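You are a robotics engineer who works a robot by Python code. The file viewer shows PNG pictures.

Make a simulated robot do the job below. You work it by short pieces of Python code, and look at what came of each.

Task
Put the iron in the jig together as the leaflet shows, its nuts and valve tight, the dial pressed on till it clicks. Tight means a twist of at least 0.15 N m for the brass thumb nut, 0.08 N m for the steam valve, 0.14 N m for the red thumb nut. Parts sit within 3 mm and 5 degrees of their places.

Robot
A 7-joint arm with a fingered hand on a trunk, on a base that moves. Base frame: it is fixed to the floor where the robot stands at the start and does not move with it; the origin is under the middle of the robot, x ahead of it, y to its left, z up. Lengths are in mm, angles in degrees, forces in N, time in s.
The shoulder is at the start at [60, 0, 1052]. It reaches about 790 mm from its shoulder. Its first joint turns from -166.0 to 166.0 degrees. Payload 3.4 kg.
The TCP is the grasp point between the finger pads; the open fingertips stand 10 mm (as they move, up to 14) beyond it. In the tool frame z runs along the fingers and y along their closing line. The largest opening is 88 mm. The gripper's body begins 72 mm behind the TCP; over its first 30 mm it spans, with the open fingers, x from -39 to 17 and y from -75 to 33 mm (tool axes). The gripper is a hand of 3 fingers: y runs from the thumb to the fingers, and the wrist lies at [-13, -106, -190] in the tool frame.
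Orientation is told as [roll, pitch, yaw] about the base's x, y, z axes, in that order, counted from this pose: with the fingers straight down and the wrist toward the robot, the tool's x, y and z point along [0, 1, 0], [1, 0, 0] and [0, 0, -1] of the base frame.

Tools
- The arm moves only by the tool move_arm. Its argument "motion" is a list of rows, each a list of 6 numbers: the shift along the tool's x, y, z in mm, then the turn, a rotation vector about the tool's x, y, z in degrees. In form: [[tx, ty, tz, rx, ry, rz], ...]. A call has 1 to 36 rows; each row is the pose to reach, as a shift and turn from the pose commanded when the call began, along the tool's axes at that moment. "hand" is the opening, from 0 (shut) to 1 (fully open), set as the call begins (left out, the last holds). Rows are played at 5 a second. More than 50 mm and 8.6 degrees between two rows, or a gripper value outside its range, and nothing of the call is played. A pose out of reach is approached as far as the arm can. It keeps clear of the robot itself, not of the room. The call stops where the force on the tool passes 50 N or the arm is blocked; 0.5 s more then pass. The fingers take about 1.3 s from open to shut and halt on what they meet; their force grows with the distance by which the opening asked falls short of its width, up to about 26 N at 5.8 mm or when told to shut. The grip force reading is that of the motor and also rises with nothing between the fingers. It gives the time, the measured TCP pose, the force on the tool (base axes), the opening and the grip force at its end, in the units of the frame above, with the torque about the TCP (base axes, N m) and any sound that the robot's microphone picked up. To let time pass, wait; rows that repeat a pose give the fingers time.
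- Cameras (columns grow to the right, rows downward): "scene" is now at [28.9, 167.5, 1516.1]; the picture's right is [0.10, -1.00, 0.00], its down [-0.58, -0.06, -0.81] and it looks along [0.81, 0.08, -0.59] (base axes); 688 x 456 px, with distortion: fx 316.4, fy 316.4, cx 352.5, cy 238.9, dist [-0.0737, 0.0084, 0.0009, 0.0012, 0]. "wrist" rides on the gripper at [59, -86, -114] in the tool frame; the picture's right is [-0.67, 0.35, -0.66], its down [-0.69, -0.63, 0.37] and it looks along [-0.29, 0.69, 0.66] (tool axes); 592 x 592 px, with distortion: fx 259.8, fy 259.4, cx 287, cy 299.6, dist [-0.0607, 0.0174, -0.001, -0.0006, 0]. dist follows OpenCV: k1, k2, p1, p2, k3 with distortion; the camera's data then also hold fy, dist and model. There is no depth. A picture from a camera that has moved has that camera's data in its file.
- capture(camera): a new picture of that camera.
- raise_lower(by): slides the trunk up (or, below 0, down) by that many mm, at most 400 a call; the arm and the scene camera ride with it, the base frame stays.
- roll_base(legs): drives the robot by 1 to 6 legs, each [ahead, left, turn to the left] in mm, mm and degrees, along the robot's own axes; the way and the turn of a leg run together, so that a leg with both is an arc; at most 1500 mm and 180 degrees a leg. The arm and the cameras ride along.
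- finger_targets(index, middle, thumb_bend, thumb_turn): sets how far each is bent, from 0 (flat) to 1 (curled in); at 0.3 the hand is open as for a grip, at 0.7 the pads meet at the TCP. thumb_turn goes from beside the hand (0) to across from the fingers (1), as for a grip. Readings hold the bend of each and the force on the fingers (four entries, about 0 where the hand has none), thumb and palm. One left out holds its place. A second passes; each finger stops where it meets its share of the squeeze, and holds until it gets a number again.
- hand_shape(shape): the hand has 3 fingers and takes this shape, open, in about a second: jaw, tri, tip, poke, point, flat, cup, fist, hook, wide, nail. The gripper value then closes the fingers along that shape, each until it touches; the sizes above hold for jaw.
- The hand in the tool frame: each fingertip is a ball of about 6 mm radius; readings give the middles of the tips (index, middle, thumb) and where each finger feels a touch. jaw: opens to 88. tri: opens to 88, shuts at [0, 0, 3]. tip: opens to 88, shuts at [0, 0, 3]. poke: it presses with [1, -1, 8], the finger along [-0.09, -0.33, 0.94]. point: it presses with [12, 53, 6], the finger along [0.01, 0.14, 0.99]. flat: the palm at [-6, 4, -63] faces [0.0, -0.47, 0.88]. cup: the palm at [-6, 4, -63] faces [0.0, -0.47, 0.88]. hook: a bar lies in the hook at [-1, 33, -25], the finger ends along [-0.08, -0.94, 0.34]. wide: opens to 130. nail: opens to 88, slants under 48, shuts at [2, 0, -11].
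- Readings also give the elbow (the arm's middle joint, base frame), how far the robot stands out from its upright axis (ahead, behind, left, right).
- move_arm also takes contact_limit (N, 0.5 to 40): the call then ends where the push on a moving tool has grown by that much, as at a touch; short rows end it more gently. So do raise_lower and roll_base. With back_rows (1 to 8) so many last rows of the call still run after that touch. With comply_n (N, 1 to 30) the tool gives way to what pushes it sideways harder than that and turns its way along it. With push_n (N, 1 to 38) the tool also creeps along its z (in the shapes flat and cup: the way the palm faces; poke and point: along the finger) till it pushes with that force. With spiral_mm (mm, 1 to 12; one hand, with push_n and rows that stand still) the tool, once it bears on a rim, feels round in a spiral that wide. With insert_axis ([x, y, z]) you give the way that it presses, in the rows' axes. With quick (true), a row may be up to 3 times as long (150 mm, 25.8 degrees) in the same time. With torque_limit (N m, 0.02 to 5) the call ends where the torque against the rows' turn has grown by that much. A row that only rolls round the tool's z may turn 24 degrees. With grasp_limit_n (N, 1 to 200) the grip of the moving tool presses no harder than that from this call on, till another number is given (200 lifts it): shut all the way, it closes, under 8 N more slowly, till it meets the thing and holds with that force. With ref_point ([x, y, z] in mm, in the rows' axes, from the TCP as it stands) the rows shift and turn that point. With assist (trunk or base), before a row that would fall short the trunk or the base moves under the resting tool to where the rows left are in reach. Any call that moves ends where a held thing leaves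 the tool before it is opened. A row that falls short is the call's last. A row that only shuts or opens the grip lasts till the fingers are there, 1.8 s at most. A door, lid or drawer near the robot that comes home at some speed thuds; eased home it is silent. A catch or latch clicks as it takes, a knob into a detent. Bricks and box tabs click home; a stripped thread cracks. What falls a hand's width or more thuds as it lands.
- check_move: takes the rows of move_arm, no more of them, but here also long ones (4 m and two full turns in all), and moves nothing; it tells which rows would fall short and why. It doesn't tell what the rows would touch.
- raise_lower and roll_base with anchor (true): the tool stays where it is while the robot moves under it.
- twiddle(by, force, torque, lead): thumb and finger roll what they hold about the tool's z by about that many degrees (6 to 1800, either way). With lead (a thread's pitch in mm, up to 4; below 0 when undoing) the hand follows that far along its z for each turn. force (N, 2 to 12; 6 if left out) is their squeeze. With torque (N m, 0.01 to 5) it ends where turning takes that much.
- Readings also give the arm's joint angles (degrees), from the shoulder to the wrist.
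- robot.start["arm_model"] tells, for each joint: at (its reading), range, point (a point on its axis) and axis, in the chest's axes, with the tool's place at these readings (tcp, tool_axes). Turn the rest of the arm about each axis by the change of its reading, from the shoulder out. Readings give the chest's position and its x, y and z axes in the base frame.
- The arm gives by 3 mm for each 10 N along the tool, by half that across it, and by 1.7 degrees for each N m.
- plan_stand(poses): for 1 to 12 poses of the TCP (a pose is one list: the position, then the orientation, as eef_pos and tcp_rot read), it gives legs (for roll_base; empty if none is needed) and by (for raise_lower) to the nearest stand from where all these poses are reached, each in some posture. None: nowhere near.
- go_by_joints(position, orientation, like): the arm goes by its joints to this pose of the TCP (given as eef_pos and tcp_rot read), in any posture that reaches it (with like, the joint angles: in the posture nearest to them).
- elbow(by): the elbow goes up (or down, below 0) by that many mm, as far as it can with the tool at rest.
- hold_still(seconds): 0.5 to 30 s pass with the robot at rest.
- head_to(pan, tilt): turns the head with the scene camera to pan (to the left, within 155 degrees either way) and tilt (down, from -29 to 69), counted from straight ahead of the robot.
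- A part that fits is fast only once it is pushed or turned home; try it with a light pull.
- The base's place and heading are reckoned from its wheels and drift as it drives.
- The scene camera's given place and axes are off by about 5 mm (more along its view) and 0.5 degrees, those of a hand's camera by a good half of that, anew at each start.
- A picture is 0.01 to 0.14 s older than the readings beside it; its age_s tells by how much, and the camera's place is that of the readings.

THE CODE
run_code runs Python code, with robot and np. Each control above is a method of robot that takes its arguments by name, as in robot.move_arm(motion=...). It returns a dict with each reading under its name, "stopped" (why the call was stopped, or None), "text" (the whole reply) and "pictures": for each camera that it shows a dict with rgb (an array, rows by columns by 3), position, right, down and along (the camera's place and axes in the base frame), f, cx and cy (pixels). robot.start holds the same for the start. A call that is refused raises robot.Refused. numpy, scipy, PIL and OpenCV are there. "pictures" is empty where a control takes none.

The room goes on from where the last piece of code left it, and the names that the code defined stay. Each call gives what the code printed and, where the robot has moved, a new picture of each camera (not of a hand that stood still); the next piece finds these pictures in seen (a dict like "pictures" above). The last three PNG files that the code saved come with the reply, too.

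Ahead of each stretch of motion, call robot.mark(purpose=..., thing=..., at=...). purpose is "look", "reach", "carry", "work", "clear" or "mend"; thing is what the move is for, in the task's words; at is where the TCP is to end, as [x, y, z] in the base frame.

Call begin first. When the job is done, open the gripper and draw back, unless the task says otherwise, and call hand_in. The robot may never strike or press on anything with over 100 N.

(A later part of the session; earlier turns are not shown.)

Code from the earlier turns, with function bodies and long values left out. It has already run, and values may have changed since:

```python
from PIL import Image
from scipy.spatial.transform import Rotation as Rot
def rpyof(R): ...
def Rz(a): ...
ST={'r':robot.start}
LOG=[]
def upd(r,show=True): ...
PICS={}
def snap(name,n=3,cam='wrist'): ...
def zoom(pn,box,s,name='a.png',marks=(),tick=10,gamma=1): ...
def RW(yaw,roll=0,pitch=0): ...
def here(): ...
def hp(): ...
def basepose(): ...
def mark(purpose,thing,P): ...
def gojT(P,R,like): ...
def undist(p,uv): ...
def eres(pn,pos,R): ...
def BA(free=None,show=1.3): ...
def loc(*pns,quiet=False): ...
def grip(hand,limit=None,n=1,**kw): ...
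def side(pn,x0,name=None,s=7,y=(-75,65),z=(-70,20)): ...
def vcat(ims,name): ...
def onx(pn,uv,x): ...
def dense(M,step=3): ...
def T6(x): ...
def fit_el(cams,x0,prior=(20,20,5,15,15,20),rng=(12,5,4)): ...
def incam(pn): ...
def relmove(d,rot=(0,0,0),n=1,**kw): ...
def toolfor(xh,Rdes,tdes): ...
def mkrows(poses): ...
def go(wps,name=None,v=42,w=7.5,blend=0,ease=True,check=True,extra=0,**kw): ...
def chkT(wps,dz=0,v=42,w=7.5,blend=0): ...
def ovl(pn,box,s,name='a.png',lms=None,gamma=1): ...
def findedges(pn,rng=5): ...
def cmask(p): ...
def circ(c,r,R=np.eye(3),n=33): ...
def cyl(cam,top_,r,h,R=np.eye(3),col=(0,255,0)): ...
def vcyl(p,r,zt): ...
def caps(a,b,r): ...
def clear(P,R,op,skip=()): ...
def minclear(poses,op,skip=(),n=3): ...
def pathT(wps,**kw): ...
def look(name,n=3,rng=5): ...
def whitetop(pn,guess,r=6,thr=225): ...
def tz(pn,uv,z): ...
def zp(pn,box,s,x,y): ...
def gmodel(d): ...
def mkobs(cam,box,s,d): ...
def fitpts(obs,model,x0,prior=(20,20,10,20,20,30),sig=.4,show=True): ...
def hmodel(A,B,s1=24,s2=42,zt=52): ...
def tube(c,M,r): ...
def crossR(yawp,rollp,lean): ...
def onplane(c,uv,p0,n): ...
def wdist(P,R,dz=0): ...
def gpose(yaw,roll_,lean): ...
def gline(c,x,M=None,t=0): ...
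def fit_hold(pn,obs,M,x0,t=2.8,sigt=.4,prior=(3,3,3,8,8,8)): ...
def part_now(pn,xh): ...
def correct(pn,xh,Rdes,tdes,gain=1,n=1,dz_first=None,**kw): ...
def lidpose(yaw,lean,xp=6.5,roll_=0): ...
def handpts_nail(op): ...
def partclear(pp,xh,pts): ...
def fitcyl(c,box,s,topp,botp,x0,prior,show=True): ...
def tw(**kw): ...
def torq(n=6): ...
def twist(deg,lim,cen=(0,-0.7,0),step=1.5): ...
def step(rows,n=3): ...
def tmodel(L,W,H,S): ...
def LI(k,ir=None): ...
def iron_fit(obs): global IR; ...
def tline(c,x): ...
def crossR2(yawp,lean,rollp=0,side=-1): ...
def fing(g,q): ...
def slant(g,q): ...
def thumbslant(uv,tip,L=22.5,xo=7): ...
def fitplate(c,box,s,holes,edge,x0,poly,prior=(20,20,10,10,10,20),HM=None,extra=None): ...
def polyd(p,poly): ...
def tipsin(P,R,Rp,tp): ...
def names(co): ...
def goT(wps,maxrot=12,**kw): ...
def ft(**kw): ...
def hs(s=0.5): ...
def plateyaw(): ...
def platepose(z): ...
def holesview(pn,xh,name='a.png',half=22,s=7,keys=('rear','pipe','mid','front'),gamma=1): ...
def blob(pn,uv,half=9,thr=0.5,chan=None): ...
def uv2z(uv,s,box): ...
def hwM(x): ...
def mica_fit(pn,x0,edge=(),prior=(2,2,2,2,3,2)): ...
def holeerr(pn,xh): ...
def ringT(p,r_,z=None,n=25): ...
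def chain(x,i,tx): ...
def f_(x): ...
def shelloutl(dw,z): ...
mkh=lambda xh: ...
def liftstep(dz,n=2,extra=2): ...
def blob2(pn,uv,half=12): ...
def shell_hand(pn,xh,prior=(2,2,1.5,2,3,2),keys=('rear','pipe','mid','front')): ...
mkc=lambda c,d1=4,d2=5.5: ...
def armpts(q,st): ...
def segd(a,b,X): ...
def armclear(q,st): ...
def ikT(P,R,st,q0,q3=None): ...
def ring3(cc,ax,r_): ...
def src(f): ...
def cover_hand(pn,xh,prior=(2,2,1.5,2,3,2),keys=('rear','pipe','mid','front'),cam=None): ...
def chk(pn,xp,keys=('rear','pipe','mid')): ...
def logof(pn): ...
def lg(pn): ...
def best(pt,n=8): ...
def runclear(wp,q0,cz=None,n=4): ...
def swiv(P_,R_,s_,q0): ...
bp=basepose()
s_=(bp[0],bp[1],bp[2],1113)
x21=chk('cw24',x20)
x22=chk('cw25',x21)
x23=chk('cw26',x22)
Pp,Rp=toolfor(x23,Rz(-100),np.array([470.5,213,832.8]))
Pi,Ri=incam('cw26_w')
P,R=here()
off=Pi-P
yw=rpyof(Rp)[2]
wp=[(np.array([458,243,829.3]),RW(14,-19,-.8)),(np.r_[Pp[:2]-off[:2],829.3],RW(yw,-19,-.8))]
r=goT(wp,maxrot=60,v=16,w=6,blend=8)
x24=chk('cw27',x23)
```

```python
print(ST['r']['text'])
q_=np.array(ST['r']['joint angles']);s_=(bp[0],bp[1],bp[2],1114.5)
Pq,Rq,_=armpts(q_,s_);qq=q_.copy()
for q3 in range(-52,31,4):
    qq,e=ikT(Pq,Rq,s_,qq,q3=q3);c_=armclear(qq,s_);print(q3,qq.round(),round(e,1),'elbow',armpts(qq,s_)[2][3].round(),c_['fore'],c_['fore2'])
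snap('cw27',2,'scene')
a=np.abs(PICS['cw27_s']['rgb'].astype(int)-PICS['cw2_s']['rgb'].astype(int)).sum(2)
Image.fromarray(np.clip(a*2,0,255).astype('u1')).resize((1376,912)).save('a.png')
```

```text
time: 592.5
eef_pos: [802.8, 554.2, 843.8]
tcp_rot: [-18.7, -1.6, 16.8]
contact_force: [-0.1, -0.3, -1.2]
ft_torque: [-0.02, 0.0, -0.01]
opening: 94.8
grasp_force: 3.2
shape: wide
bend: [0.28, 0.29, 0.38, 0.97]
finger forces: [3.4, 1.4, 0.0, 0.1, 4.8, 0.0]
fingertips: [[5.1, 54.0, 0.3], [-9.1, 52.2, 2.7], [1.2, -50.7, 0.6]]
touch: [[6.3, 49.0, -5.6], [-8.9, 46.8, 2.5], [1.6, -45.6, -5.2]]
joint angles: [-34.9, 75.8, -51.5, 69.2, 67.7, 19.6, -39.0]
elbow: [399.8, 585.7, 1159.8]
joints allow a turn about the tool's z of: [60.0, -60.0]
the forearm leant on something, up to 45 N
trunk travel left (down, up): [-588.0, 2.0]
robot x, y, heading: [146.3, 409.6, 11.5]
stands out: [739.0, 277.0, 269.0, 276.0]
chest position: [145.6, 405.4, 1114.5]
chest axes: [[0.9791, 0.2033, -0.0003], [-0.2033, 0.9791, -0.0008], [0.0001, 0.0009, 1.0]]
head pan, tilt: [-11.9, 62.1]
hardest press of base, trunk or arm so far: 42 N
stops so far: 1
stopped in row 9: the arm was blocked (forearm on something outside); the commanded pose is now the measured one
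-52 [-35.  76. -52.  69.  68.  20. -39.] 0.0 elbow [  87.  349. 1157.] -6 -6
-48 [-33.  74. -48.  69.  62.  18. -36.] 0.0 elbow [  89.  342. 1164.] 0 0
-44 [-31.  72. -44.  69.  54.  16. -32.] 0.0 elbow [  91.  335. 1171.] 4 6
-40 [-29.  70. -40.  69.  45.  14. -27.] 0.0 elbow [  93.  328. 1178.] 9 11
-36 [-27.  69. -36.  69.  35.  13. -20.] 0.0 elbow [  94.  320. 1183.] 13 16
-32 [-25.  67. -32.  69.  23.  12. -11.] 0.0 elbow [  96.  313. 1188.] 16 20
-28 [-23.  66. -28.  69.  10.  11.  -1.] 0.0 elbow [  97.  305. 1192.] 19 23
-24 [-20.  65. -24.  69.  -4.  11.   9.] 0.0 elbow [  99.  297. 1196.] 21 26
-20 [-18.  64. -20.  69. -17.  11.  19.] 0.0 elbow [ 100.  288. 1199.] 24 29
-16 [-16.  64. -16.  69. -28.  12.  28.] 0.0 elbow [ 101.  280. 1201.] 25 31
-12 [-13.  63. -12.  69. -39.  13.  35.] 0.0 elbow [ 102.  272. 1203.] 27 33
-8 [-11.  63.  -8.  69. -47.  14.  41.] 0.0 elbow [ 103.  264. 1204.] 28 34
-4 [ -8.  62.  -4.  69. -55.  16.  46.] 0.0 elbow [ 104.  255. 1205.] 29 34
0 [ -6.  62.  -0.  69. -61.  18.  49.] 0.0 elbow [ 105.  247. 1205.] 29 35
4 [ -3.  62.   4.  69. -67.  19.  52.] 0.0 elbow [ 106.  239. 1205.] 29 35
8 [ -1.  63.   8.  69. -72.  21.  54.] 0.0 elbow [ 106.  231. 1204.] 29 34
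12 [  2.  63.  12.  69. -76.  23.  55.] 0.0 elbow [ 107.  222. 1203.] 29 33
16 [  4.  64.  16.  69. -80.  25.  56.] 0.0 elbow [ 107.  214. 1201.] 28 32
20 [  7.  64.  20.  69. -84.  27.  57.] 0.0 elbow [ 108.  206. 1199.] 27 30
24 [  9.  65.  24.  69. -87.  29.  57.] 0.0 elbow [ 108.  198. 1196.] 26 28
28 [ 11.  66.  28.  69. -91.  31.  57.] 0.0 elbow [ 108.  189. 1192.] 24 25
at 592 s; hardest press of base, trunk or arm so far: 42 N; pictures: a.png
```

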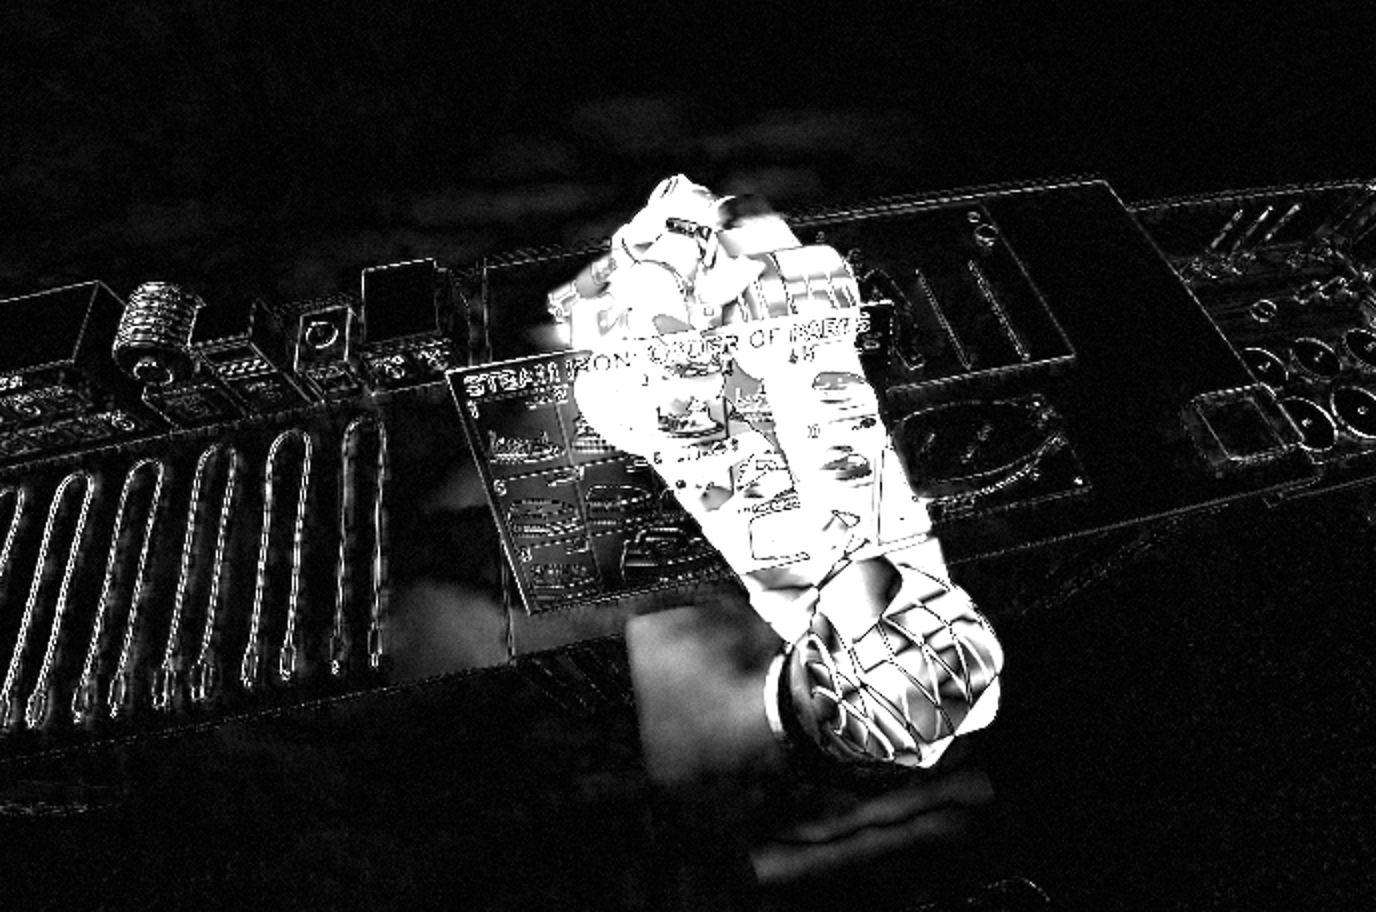

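```python
mark('mend','forearm off the leaflet',here()[0])
r=upd(robot.elbow(by=48));hp()
print(r['fingertips'],r['finger forces'],r.get('touch'))
print(armclear(np.array(r['joint angles']),s_))
snap('cw28',3)
Image.fromarray(PICS['cw28_w']['rgb']).crop((80,150,380,470)).resize((1200,1280),Image.BICUBIC).save('a.png')
x25=chk('cw28',x24)
part_now('cw28_w',x25)
```

```text
t 594.6 pos [803.0, 553.9, 844.1] rot [-18.7, -1.6, 16.8] F [0.3, 0.4, -0.9] T [0.02, -0.03, 0.05] open 94.8 gf 6.4 stop None
    {'touch': [[5.7, 48.0, -4.5], [-8.0, 47.0, 2.7], [1.4, -46.0, -5.0]], 'hardest press of base, trunk or arm so far': '42 N', 'stops so far': 1}
  T: [471.1 230.6 844.1] yaw 4.8 roll -18.7 pitch -1.6 q [-16, 63, -16, 69, -27, 12, 27] chest z 1112.1
[[5.1, 53.3, 0.4], [-9.1, 52.2, 2.7], [-0.3, -50.1, 0.0]] [3.0, 1.2, 0.0, 0.0, 4.2, 0.0] [[5.7, 48.0, -4.5], [-8.0, 47.0, 2.7], [1.4, -46.0, -5.0]]
{'fore': 26, 'fore2': 32, 'elbow': 84, 'upper': 94, 'wrist': 128, 'hand': 132}
fit [   4.23    1.29   -5.17  180.93  -11.78 -183.96] rms 0.01 px sd [0.15 0.37 0.41 0.9  0.44 0.38]
    [[185.9, 224.1], [222.1, 332.5], [282.3, 335.5]]
tips in cover [[3.8, 51.9, -5.7], [18.1, 49.8, -5.1], [2.0, -51.7, -4.0]]
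  part at [472.75 236.81 847.8 ] rpy [  1.24  -6.99 -81.52]
at 595 s; hardest press of base, trunk or arm so far: 42 N; pictures: scene, wrist, a.png
```

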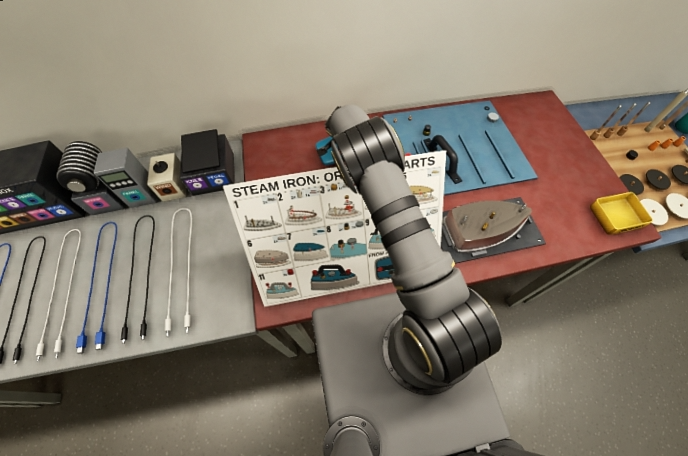

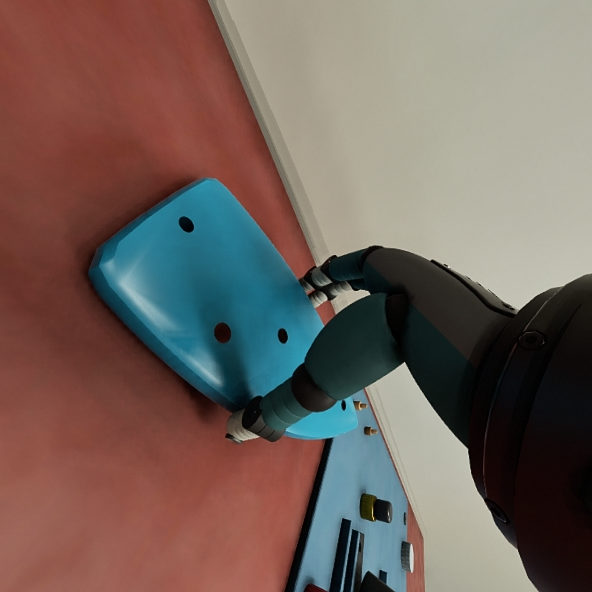

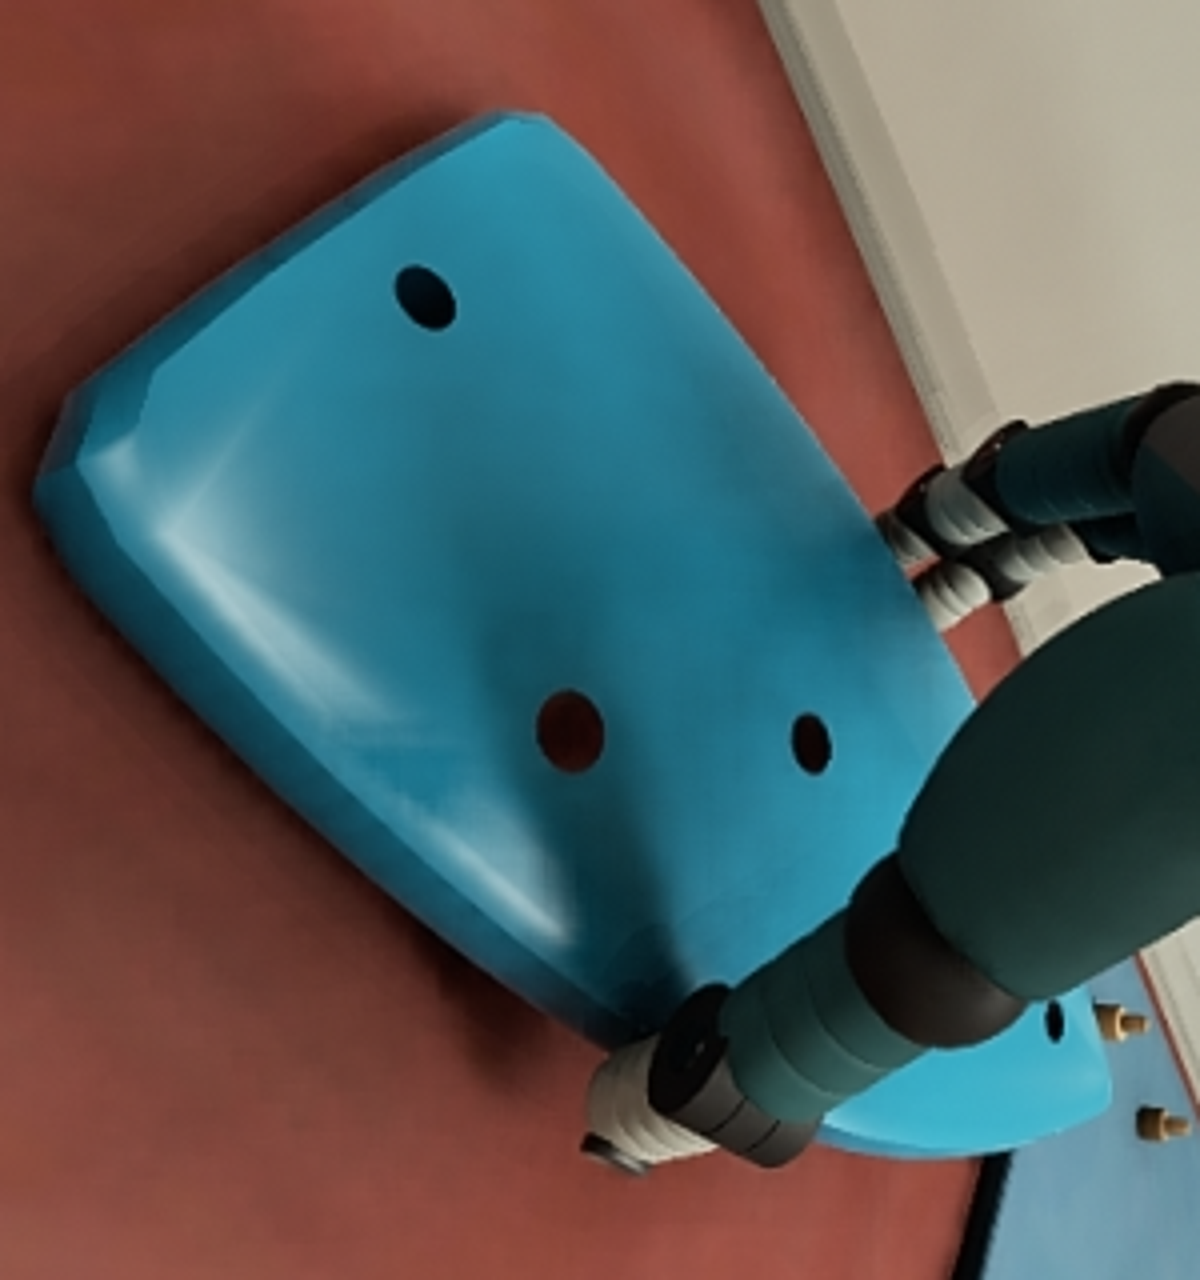

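```python
mark('carry','blue cover',np.array([455.,123.,836.]))
Rp_,tp_=part_now('cw28_w',x25);Pi,Ri=incam('cw28_w');P,R=here();off=Pi-P
dy=-100-np.degrees(np.arctan2(Rp_[1,0],Rp_[0,0]));Rn=Rz(dy)@R
tn=np.array([456,129.5,tp_[2]]);Pn=tn-Rz(dy)@(tp_-Pi)-off;print(Pn,rpyof(Rn))
wp=[(P+(Pn-P)*0.35+[0,0,1],Rz(dy*0.75)@R),(np.r_[Pn[:2],844.],Rn),(np.r_[Pn[:2],838.5],Rn)]
runclear(wp,ST['r']['joint angles'])
for P_,R_ in wp: print(swiv(P_,R_,s_,[-5,62,0,69,-60,20,50]))
```

```text
part at [472.75 236.81 847.8 ] rpy [  1.24  -6.99 -81.52]
[452.59 123.85 844.1 ] [-18.7   -1.6  -13.66]
[465. 193. 845.] [-19.  -2.  -9.] [-19.  65. -24.  68. -24.  18.  37.] 0.0 {'fore': 23, 'fore2': 26, 'elbow': 77, 'upper': 87, 'wrist': 132, 'hand': 135}
[453. 124. 844.] [-19.  -2. -14.] [-12.  64. -24.  71. -23.  15.  36.] 0.0 {'fore': 24, 'fore2': 27, 'elbow': 78, 'upper': 88, 'wrist': 126, 'hand': 130}
[453. 124. 838.] [-19.  -2. -14.] [-12.  65. -24.  71. -23.  15.  36.] 0.0 {'fore': 22, 'fore2': 24, 'elbow': 75, 'upper': 85, 'wrist': 127, 'hand': 131}
[(-30, 19, 0), (-15, 27, 0), (0, 30, 0), (15, 29, 0), (30, 23, 0)]
[(-30, 22, 0), (-15, 29, 0), (0, 30, 0), (15, 27, 0), (30, 20, 0)]
[(-30, 19, 0), (-15, 26, 0), (0, 27, 0), (15, 24, 0), (30, 17, 0)]
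at 595 s; hardest press of base, trunk or arm so far: 42 N; pictures: none, as the robot has not moved
```

```python
def q6curve(P_,R_,s_,q0):
    out=[];qq=np.array(q0,float)
    for q3 in range(-50,41,10):
        qq,e=ikT(P_,R_,s_,qq,q3=q3);out.append((q3,round(qq[5]),min(armclear(qq,s_).values())))
    return out
for P_,R_ in [(P,R)]+wp: print(q6curve(P_,R_,s_,[-35,76,-52,69,68,20,-39]))
print('regrip poses')
for ln in (-19,-12,-5): print(ln,q6curve(np.array([455,130,826.]),RW(-10,ln,2.5),s_,[-35,76,-52,69,68,20,-39]))
```

```text
[(-50, 18, -3), (-40, 14, 9), (-30, 11, 18), (-20, 11, 24), (-10, 13, 27), (0, 17, 29), (10, 21, 29), (20, 26, 27), (30, 31, 23), (40, 37, 14)]
[(-50, 20, -3), (-40, 18, 11), (-30, 17, 19), (-20, 19, 25), (-10, 22, 29), (0, 26, 30), (10, 30, 30), (20, 35, 28), (30, 40, 23), (40, 45, 13)]
[(-50, 18, 0), (-40, 15, 14), (-30, 14, 22), (-20, 16, 27), (-10, 20, 30), (0, 24, 30), (10, 28, 29), (20, 33, 25), (30, 38, 20), (40, 43, 12)]
[(-50, 18, -5), (-40, 15, 10), (-30, 14, 19), (-20, 16, 24), (-10, 19, 27), (0, 23, 27), (10, 28, 26), (20, 33, 22), (30, 38, 17), (40, 43, 8)]
regrip poses
-19 [(-50, 23, -12), (-40, 19, 2), (-30, 18, 12), (-20, 18, 19), (-10, 21, 23), (0, 24, 24), (10, 28, 22), (20, 32, 18), (30, 37, 11), (40, 42, 0)]
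-12 [(-50, 25, -7), (-40, 21, 7), (-30, 17, 17), (-20, 16, 23), (-10, 16, 26), (0, 19, 26), (10, 22, 24), (20, 26, 21), (30, 31, 14), (40, 36, 4)]
-5 [(-50, 29, -4), (-40, 24, 9), (-30, 19, 19), (-20, 16, 25), (-10, 15, 26), (0, 15, 26), (10, 18, 24), (20, 21, 20), (30, 26, 13), (40, 31, 4)]
at 595 s; hardest press of base, trunk or arm so far: 42 N; pictures: none, as the robot has not moved
```

```python
r=goT(wp,maxrot=25,v=20,w=5,blend=5)
print(r['fingertips'],r['finger forces'],r.get('touch'))
print(armclear(np.array(r['joint angles']),s_))
look('cw29')
Image.fromarray(PICS['cw29_w']['rgb']).crop((80,150,440,520)).resize((1080,1110),Image.BICUBIC).save('a.png')
x26=chk('cw29',x25)
part_now('cw29_w',x26)
```

```text
t 596.9 pos [806.5, 444.9, 839.3] rot [-18.5, -1.4, -1.8] F [0.0, -0.3, -0.3] T [0.0, -0.03, -0.03] open 93.7 gf 6.5 stop None
    {'touch': [[5.7, 47.8, -2.8], [-8.6, 47.5, 1.5], [0.8, -45.8, -3.9]], "joints allow a turn about the tool's z of": [50.0, -70.0], 'hardest press of base, trunk or arm so far': '42 N', 'stops so far': 1}
  T: [451.9 123.3 839.3] yaw -13.8 roll -18.5 pitch -1.4 q [-12, 65, -23, 70, -25, 16, 38] chest z 1112.3
[[5.1, 53.3, 0.4], [-7.9, 51.9, 2.5], [-0.3, -50.1, 0.0]] [2.7, 1.5, 0.1, 0.0, 4.1, 0.0] [[5.7, 47.8, -2.8], [-8.6, 47.5, 1.5], [0.8, -45.8, -3.9]]
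{'fore': 24, 'fore2': 27, 'elbow': 76, 'upper': 86, 'wrist': 129, 'hand': 133}
  cam says [451.79 123.75 839.46] [-18.55  -1.46 -13.84] ['mAB', 'mCD']
fit [   4.76    1.31   -4.22  180.76  -13.26 -183.79] rms 0.01 px sd [0.15 0.37 0.41 0.89 0.44 0.39]
    [[187.0, 222.3], [221.5, 331.7], [280.6, 335.3]]
tips in cover [[4.1, 51.8, -4.5], [17.1, 49.6, -3.5], [2.6, -51.7, -3.0]]
  part at [454.4  129.14 841.98] rpy [   1.02   -5.34 -100.26]
at 597 s; hardest press of base, trunk or arm so far: 42 N; pictures: scene, wrist, a.png
```

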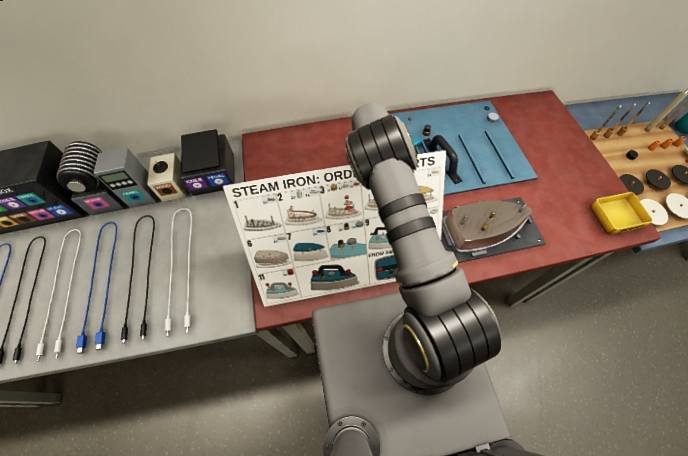

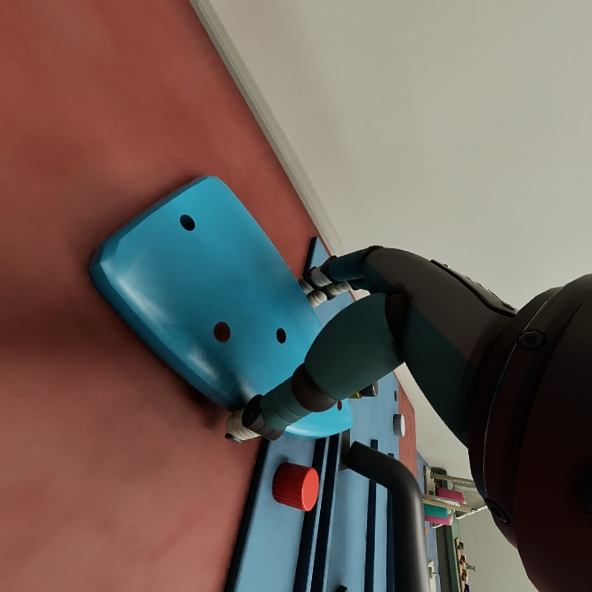

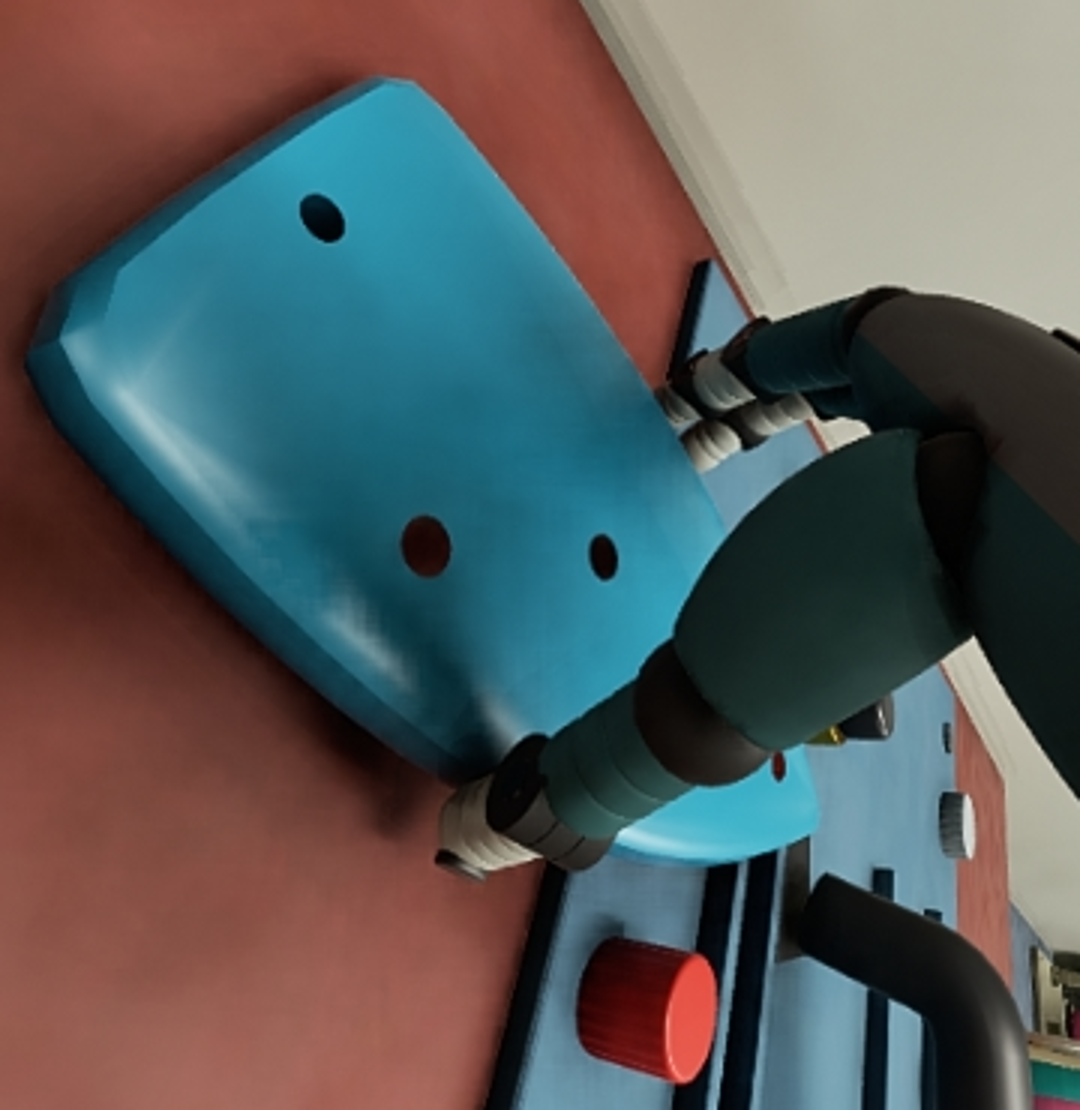

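```python
def mntrack(wp,q0,s_,n=40,lam=0.5,show=True):
    qq=np.array(q0,float);P0,R0_,_=armpts(qq,s_);prev=(P0,R0_);Ph,Rh_=here() if False else (P0,R0_)
    for P_,R_ in wp:
        mn=999
        for t in np.linspace(0,1,n+1)[1:]:
            a=prev[0]+(P_-prev[0])*t;b=Rot.from_rotvec(Rot.from_matrix(R_@prev[1].T).as_rotvec()*t).as_matrix()@prev[1]
            for it in range(4):
                p,rr,_=armpts(qq,s_);e=np.r_[a-p,Rot.from_matrix(b@rr.T).as_rotvec()*200];J=np.zeros((6,7))
                for j in range(7):
                    d=qq.copy();d[j]+=.01;p2,r2,_=armpts(d,s_);J[:,j]=np.r_[p2-p,Rot.from_matrix(r2@rr.T).as_rotvec()*200]/.01
                qq=qq+J.T@np.linalg.solve(J@J.T+lam**2*1e-2*np.eye(6),e)
            if round(t*n)%4==0: c_=armclear(qq,s_);mn=min(mn,min(c_.values()))
        prev=(P_,R_)
        if show: print(P_.round(),rpyof(R_).round(),qq.round(),'clear',mn)
    return qq
print('replay of the mishap');mntrack([(np.array([458,243,829.3]),RW(14,-19,-.8)),(np.array([464,228,829.3]),RW(3,-19,-.8))],[6,60,11,79,64,6,-114],s_)
print('replay of last');mntrack(wp,[-16,63,-16,69,-27,12,27],s_)
xd=np.array([-5.5,0,-10.5,180.8,0,-179.6])
Rc2=Rot.from_euler('xyz',[0.5,-4.7,-100.26],degrees=True).as_matrix();tc2=np.array([454.4,129.1,839.7])
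Pg,Rg=toolfor(xd,Rc2,tc2);print(Pg,rpyof(Rg))
q1_=mntrack([(Pg,Rg)],ST['r']['joint angles'],s_)
xd2=xd.copy();Rd_,td_=platepose(896);Pf,Rf=toolfor(xd,Rd_,td_);print(Pf,rpyof(Rf))
wc=[(Pg+[0,0,30],Rf@np.eye(3) if False else Rg),(np.array([440,110,935.]),RW(-8,0,1)),(np.array([330,-20,940.]),RW(0,0,1)),(np.r_[Pf[:2],930],Rf),(Pf,Rf)]
mntrack(wc,q1_,s_)
```

```text
replay of the mishap
[458. 243. 829.] [-19.  -1.  14.] [-27.  66. -33.  76.  74.  10. -68.] clear 7
[464. 228. 829.] [-19.  -1.   3.] [-36.  77. -52.  71.  68.  19. -38.] clear -15
replay of last
[465. 193. 845.] [-19.  -2.  -9.] [-19.  66. -24.  68. -23.  18.  37.] clear 23
[453. 124. 844.] [-19.  -2. -14.] [-13.  64. -24.  71. -23.  15.  36.] clear 24
[453. 124. 838.] [-19.  -2. -14.] [-13.  65. -24.  71. -23.  15.  36.] clear 22
[455.13 133.66 828.79] [-4.7   0.33 -9.89]
[455. 134. 829.] [ -5.   0. -10.] [  7.  62.  -0.  70. -24.  12.  22.] clear 25
[125.03 -47.3  885.5 ] [0.01 0.8  1.99]
[455. 134. 859.] [ -5.   0. -10.] [  8.  58.   1.  72. -24.  14.  21.] clear 27
[440. 110. 935.] [-0.  1. -8.] [ 24.  48.  17.  77. -20.  22.   7.] clear 44
[330. -20. 940.] [0. 1. 0.] [ 66.  46.  43.  91. -16.  23. -28.] clear 62
[125. -47. 930.] [0. 1. 2.] [120.  42.  68. 124. -14.  21. -55.] clear 44
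[125. -47. 886.] [0. 1. 2.] [114.  47.  59. 124. -17.  15. -56.] clear 100
at 597 s; hardest press of base, trunk or arm so far: 42 N; pictures: none, as the robot has not moved
```

```python
r=relmove([0,0,-3.0],n=2)
Pi,Ri=incam('cw29_w');off=Pi-np.array([451.9,123.3,839.3])
mark('reach','blue cover',Pg)
P,R=here()
r=goT([(P+[0,0.5,0.5],R),(Pg-off+[0,0,0.3],Rg)],maxrot=20,v=5,w=3.5,hand=0.88)
print(r['fingertips'],r['finger forces'],r.get('touch'))
print(armclear(np.array(r['joint angles']),s_))
look('cw30')
Image.fromarray(PICS['cw30_w']['rgb']).crop((80,150,440,520)).resize((1080,1110),Image.BICUBIC).save('a.png')
x27=chk('cw30',xd)
part_now('cw30_w',x27)
zoom('cw30_w',[80,150,440,520],3,'a.png',mkh(x27),gamma=.8)
```

```text
t 597.9 pos [805.8, 445.0, 837.8] rot [-18.5, -1.5, -1.8] F [0.7, -0.2, 3.9] T [0.01, 0.03, -0.06] open 92.6 gf 3.6 stop None
    {'touch': [[5.5, 47.7, -4.5], [-8.9, 46.1, 1.8], [0.7, -47.0, -4.1]], "joints allow a turn about the tool's z of": [50.0, -60.0], 'hardest press of base, trunk or arm so far': '42 N', 'stops so far': 1}
  T: [451.3 123.5 837.8] yaw -13.8 roll -18.5 pitch -1.5 q [-12, 65, -23, 70, -25, 16, 38] chest z 1112.3
t 600.4 pos [808.3, 455.7, 825.9] rot [-5.0, 0.4, 2.2] F [-0.1, -0.5, 0.1] T [0.01, 0.04, -0.03] open 114.2 gf 0.0 stop None
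    {"joints allow a turn about the tool's z of": [60.0, -50.0], 'hardest press of base, trunk or arm so far': '42 N', 'stops so far': 1}
  T: [455.9 133.5 825.9] yaw -9.8 roll -5.0 pitch 0.4 q [7, 63, -1, 69, -23, 12, 22] chest z 1112.3
[[5.4, 61.4, -5.7], [-9.3, 63.9, -4.8], [0.1, -63.3, -5.6]] [0.1, 0.0, 0.0, 0.0, 0.0, 0.0] None
{'fore': 25, 'fore2': 30, 'elbow': 80, 'upper': 90, 'wrist': 129, 'hand': 132}
  cam says [456.73 133.49 826.64] [-5.05  0.45 -9.72] ['mAB']
fit [  -6.39   -1.06  -14.21  181.35   -0.03 -179.46] rms 0.03 px sd [0.15 0.41 0.46 0.97 0.46 0.36]
    [[198.9, 242.4], [237.0, 342.1], [303.9, 346.3]]
tips in cover [[-12.4, 62.1, -10.0], [2.3, 64.7, -10.9], [-5.9, -62.5, -7.1]]
  part at [454.93 128.61 841.36] rpy [   0.96   -5.02 -100.22]
at 600 s; hardest press of base, trunk or arm so far: 42 N; pictures: scene, wrist, a.png
```

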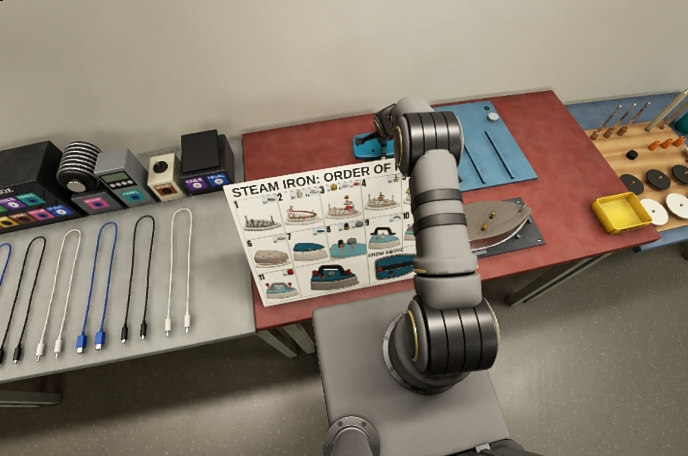

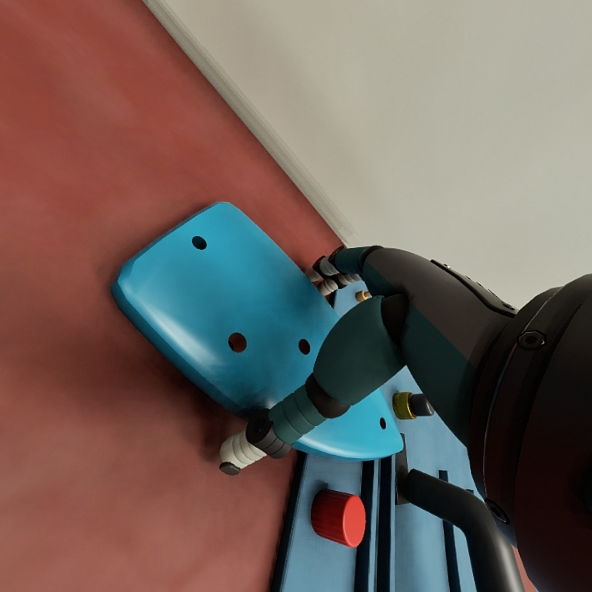

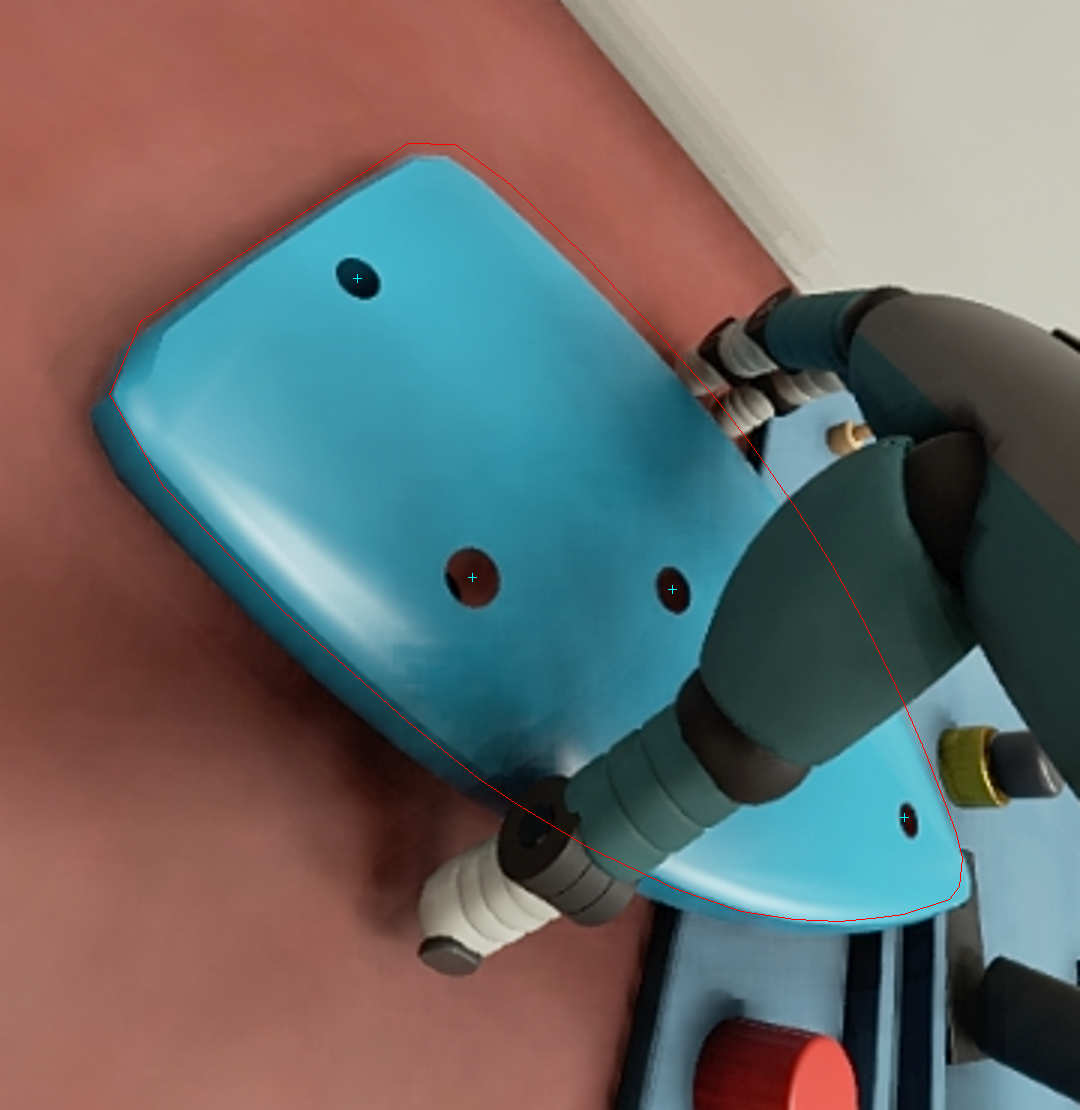

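```python
x27,ob=cover_hand('cw30_w',x27,prior=(3,3,3,3,4,2));Rp_,tp_=part_now('cw30_w',x27)
xd=np.array([-5.5,0.3,-11.7,180.9,0,-179.6])
d,rot=correct('cw30_w',xd,Rp_,tp_)
r=relmove(d*0.85,n=1,extra=1,hand=0.82)
x27=chk('cw31',xd,keys=('rear','pipe','mid','front'))
```

```text
fit [  -6.36   -1.33  -14.59  181.2     0.35 -179.21] rms 0.12 px sd [0.15 0.25 0.3  0.89 0.21 0.17]
    [[198.9, 242.4], [237.0, 342.1], [303.9, 346.3], [382.5, 423.0]]
  part at [454.69 128.71 841.74] rpy [   0.82   -5.41 -100.47]
  corr [-1.6  -0.42  2.94] [-0.41 -0.26 -0.36]
t 601.4 pos [807.7, 453.9, 828.3] rot [-5.0, 0.5, 2.2] F [-0.1, -1.1, 0.1] T [0.01, -0.03, 0.02] open 108.4 gf 0.0 stop None
    {"joints allow a turn about the tool's z of": [60.0, -60.0], 'hardest press of base, trunk or arm so far': '42 N', 'stops so far': 1}
  T: [455.  131.8 828.3] yaw -9.8 roll -5.0 pitch 0.5 q [7, 63, -1, 70, -23, 12, 22] chest z 1112.3
fit [  -5.5    -0.32  -12.2   181.15    0.39 -179.14] rms 0.11 px sd [0.15 0.26 0.3  0.9  0.22 0.17]
    [[196.7, 242.6], [234.0, 340.5], [300.6, 344.9], [378.7, 421.3]]
tips in cover [[-11.0, 58.9, -10.3], [2.7, 59.5, -11.3], [-5.0, -58.9, -7.2]]
at 601 s; hardest press of base, trunk or arm so far: 42 N; pictures: scene, wrist
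```

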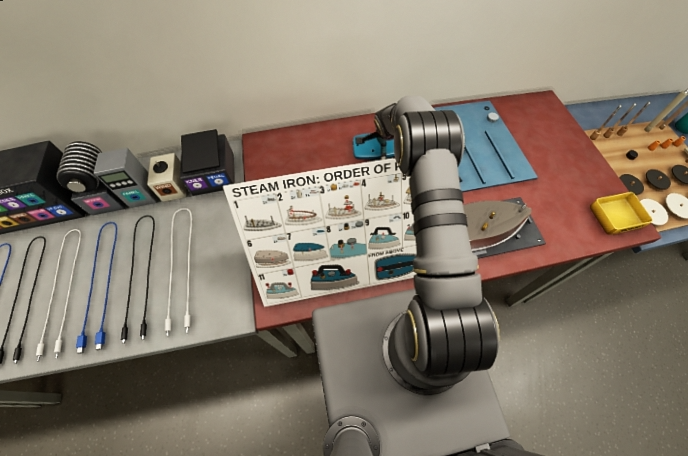

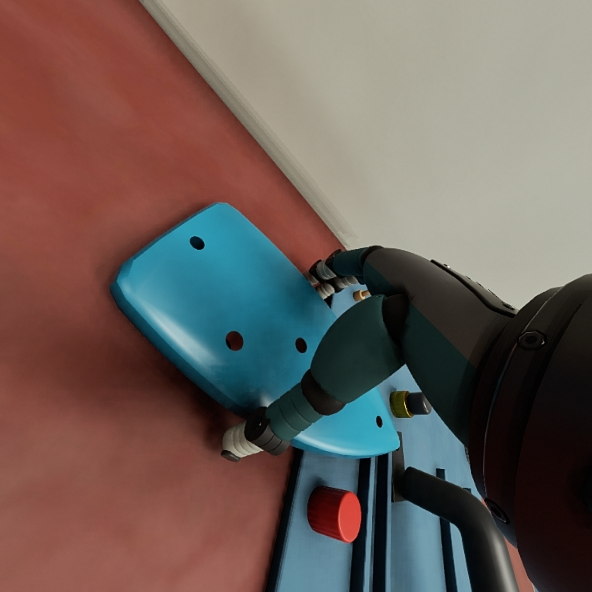

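```python
Pf,Rf=toolfor(x27,*platepose(933));print(Pf,rpyof(Rf))
P,R=here()
wc=[(P+[0,0,35],RW(-9.8,-2,.8)),(np.array([435,95,928.]),RW(-7,0,1)),(np.array([335,-22,932.]),RW(0,0,1)),(Pf+[0,0,3],Rf),(Pf-[0,0,33],Rf)]
qe=mntrack(wc,ST['r']['joint angles'],s_);print(armpts(qe,s_)[2].round());print(chkT(wc))
print([h['joint angles'] for h in LOG[228:236:3]])
r=grip(0.705,9,n=4);print(r.get('touch'),r['bend'])
x28=chk('cw32',x27,keys=('rear','pipe','mid','front'))
zoom('cw32_w',[200,230,410,470],4,'a.png',gamma=.7)
```

```text
[125.21 -47.21 920.83] [0.41 1.15 2.44]
[455. 132. 863.] [ -2.   1. -10.] [ 13.  58.   6.  72. -22.  15.  17.] clear 28
[435.  95. 928.] [ 0.  1. -7.] [ 28.  49.  20.  77. -20.  21.   4.] clear 45
[335. -22. 932.] [0. 1. 0.] [ 65.  48.  42.  90. -17.  23. -28.] clear 62
[125. -47. 924.] [0. 1. 2.] [119.  43.  67. 124. -16.  22. -54.] clear 47
[125. -47. 888.] [0. 1. 2.] [114.  47.  60. 123. -18.  17. -55.] clear 102
[[-141.  225.  961.]
 [-140.  225. 1115.]
 [-164.  173. 1168.]
 [-198.   28. 1279.]
 [-125.  -23. 1224.]
 [  24.  -66. 1080.]
 [  65.  -63. 1023.]]
every row is in reach
[[-7.4, -17.6, -3.5, 119.0, -1.8, 41.3, 3.8], [-7.3, -13.9, -3.7, 127.7, -1.3, 28.8, 3.7], [-7.2, -12.0, -3.9, 131.8, -0.8, 22.1, 3.5]]
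t 603.0 pos [807.0, 455.8, 829.7] rot [-5.0, 0.4, 2.2] F [-1.1, -1.2, 1.4] T [0.03, -0.04, 0.0] open 97.1 gf 9.5 stop None
    {'mean force': [-0.04, 0.07, 0.85], 'touch': [[6.8, 48.7, -10.6], [-8.5, 46.5, 1.5], [1.3, -46.7, -9.2]], "joints allow a turn about the tool's z of": [60.0, -60.0], 'hardest press of base, trunk or arm so far': '42 N', 'stops so far': 1}
  tips [[4.4, 54.1, -1.0], [-9.4, 51.8, 2.6], [0.0, -51.4, -0.4]] ff [7.8, 2.0, 0.0, 0.1, 10.8, 0.1]
[[6.8, 48.7, -10.6], [-8.5, 46.5, 1.5], [1.3, -46.7, -9.2]] [0.28, 0.29, 0.38, 0.97]
fit [  -5.28    0.33  -11.36  180.98    0.37 -179.16] rms 0.12 px sd [0.15 0.27 0.31 0.91 0.22 0.18]
    [[196.4, 242.5], [233.5, 339.6], [299.7, 344.2], [377.5, 420.2]]
tips in cover [[-10.5, 53.4, -11.2], [3.3, 51.3, -14.9], [-4.6, -52.0, -10.0]]
at 603 s; hardest press of base, trunk or arm so far: 42 N; pictures: scene, wrist, a.png
```

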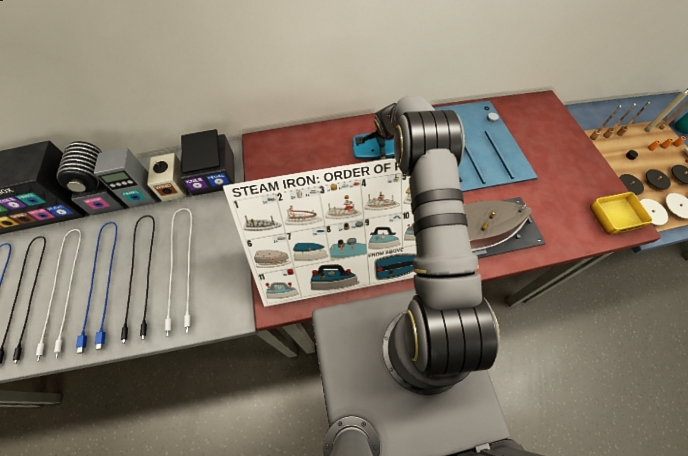

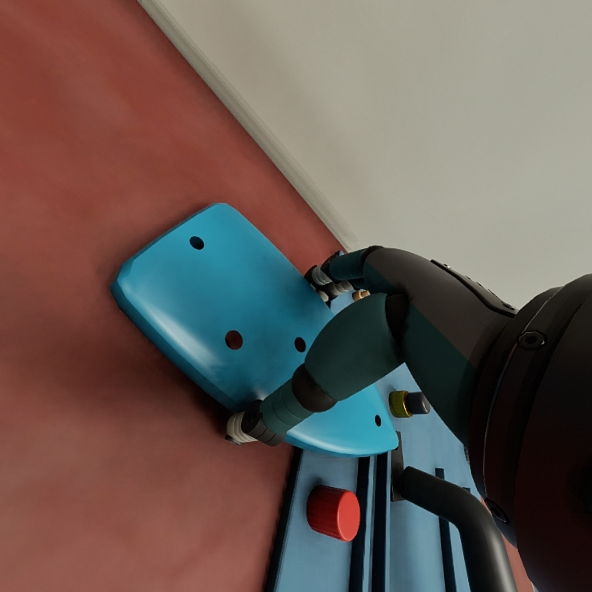

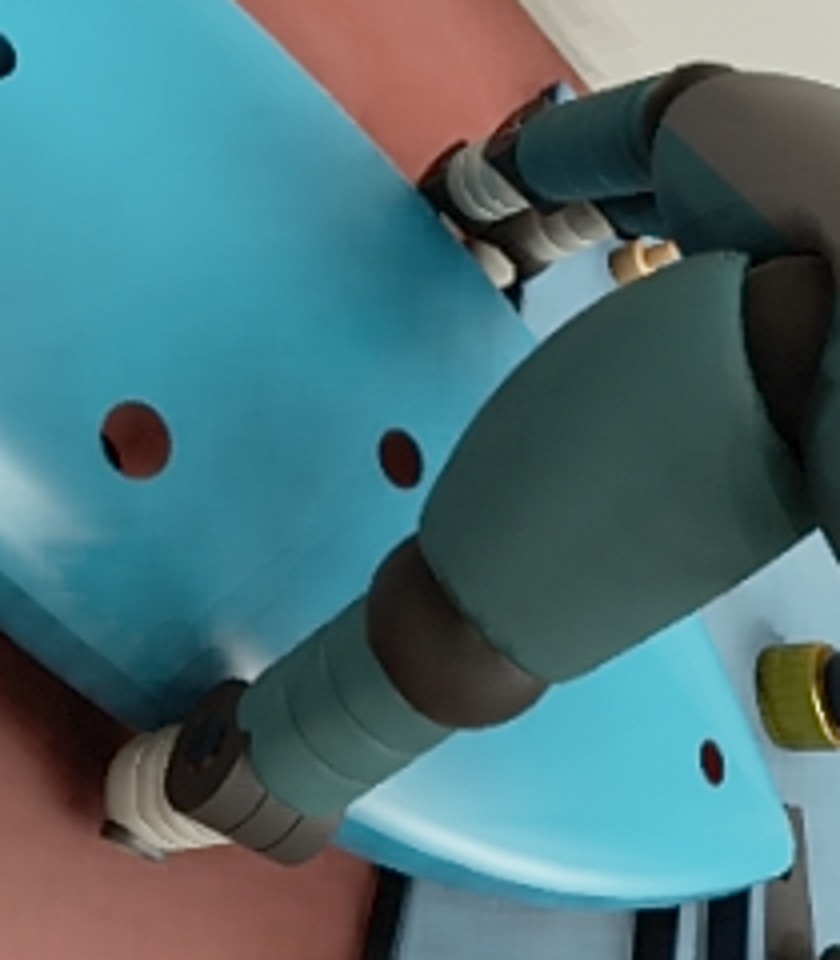

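```python
mark('carry','blue cover',np.array([125.,-47.,888.]))
P,R=here()
r=goT([(P+[0,0,17],RW(-9.8,-1.5,0.8))],v=5,w=1.2,extra=3)
print(r['fingertips'],r['finger forces'],r.get('touch'))
x29=chk('cw33',x28,keys=('rear','pipe','mid','front'))
part_now('cw33_w',x29)
zoom('cw33_w',[200,230,410,470],4,'a.png',gamma=.7)
```

```text
t 604.7 pos [807.7, 455.8, 845.4] rot [-1.5, 0.7, 2.2] F [0.9, -0.2, -1.2] T [-0.02, 0.03, -0.02] open 96.4 gf 8.7 stop None
    {'mean force': [0.05, 0.02, -1.08], 'touch': [[5.8, 49.1, -10.4], [-8.7, 48.1, 1.2], [0.3, -46.9, -9.4]], "joints allow a turn about the tool's z of": [60.0, -50.0], 'hardest press of base, trunk or arm so far': '42 N', 'stops so far': 1}
  T: [455.4 133.7 845.4] yaw -9.8 roll -1.5 pitch 0.7 q [12, 60, 6, 71, -22, 14, 18] chest z 1112.3
[[4.4, 54.1, -1.0], [-9.4, 51.8, 2.6], [0.0, -51.4, -0.4]] [7.9, 2.5, 0.0, 0.1, 10.6, 0.0] [[5.8, 49.1, -10.4], [-8.7, 48.1, 1.2], [0.3, -46.9, -9.4]]
fit [  -5.13    0.65  -10.98  180.9     1.25 -179.34] rms 0.10 px sd [0.15 0.26 0.31 0.92 0.22 0.17]
    [[195.0, 243.8], [232.7, 339.7], [299.2, 343.9], [378.6, 419.2]]
tips in cover [[-10.4, 53.2, -10.6], [3.4, 51.0, -14.5], [-4.8, -52.3, -9.7]]
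  part at [455.7  129.4  857.32] rpy [   0.22   -2.76 -100.46]
at 605 s; hardest press of base, trunk or arm so far: 42 N; pictures: scene, wrist, a.png
```

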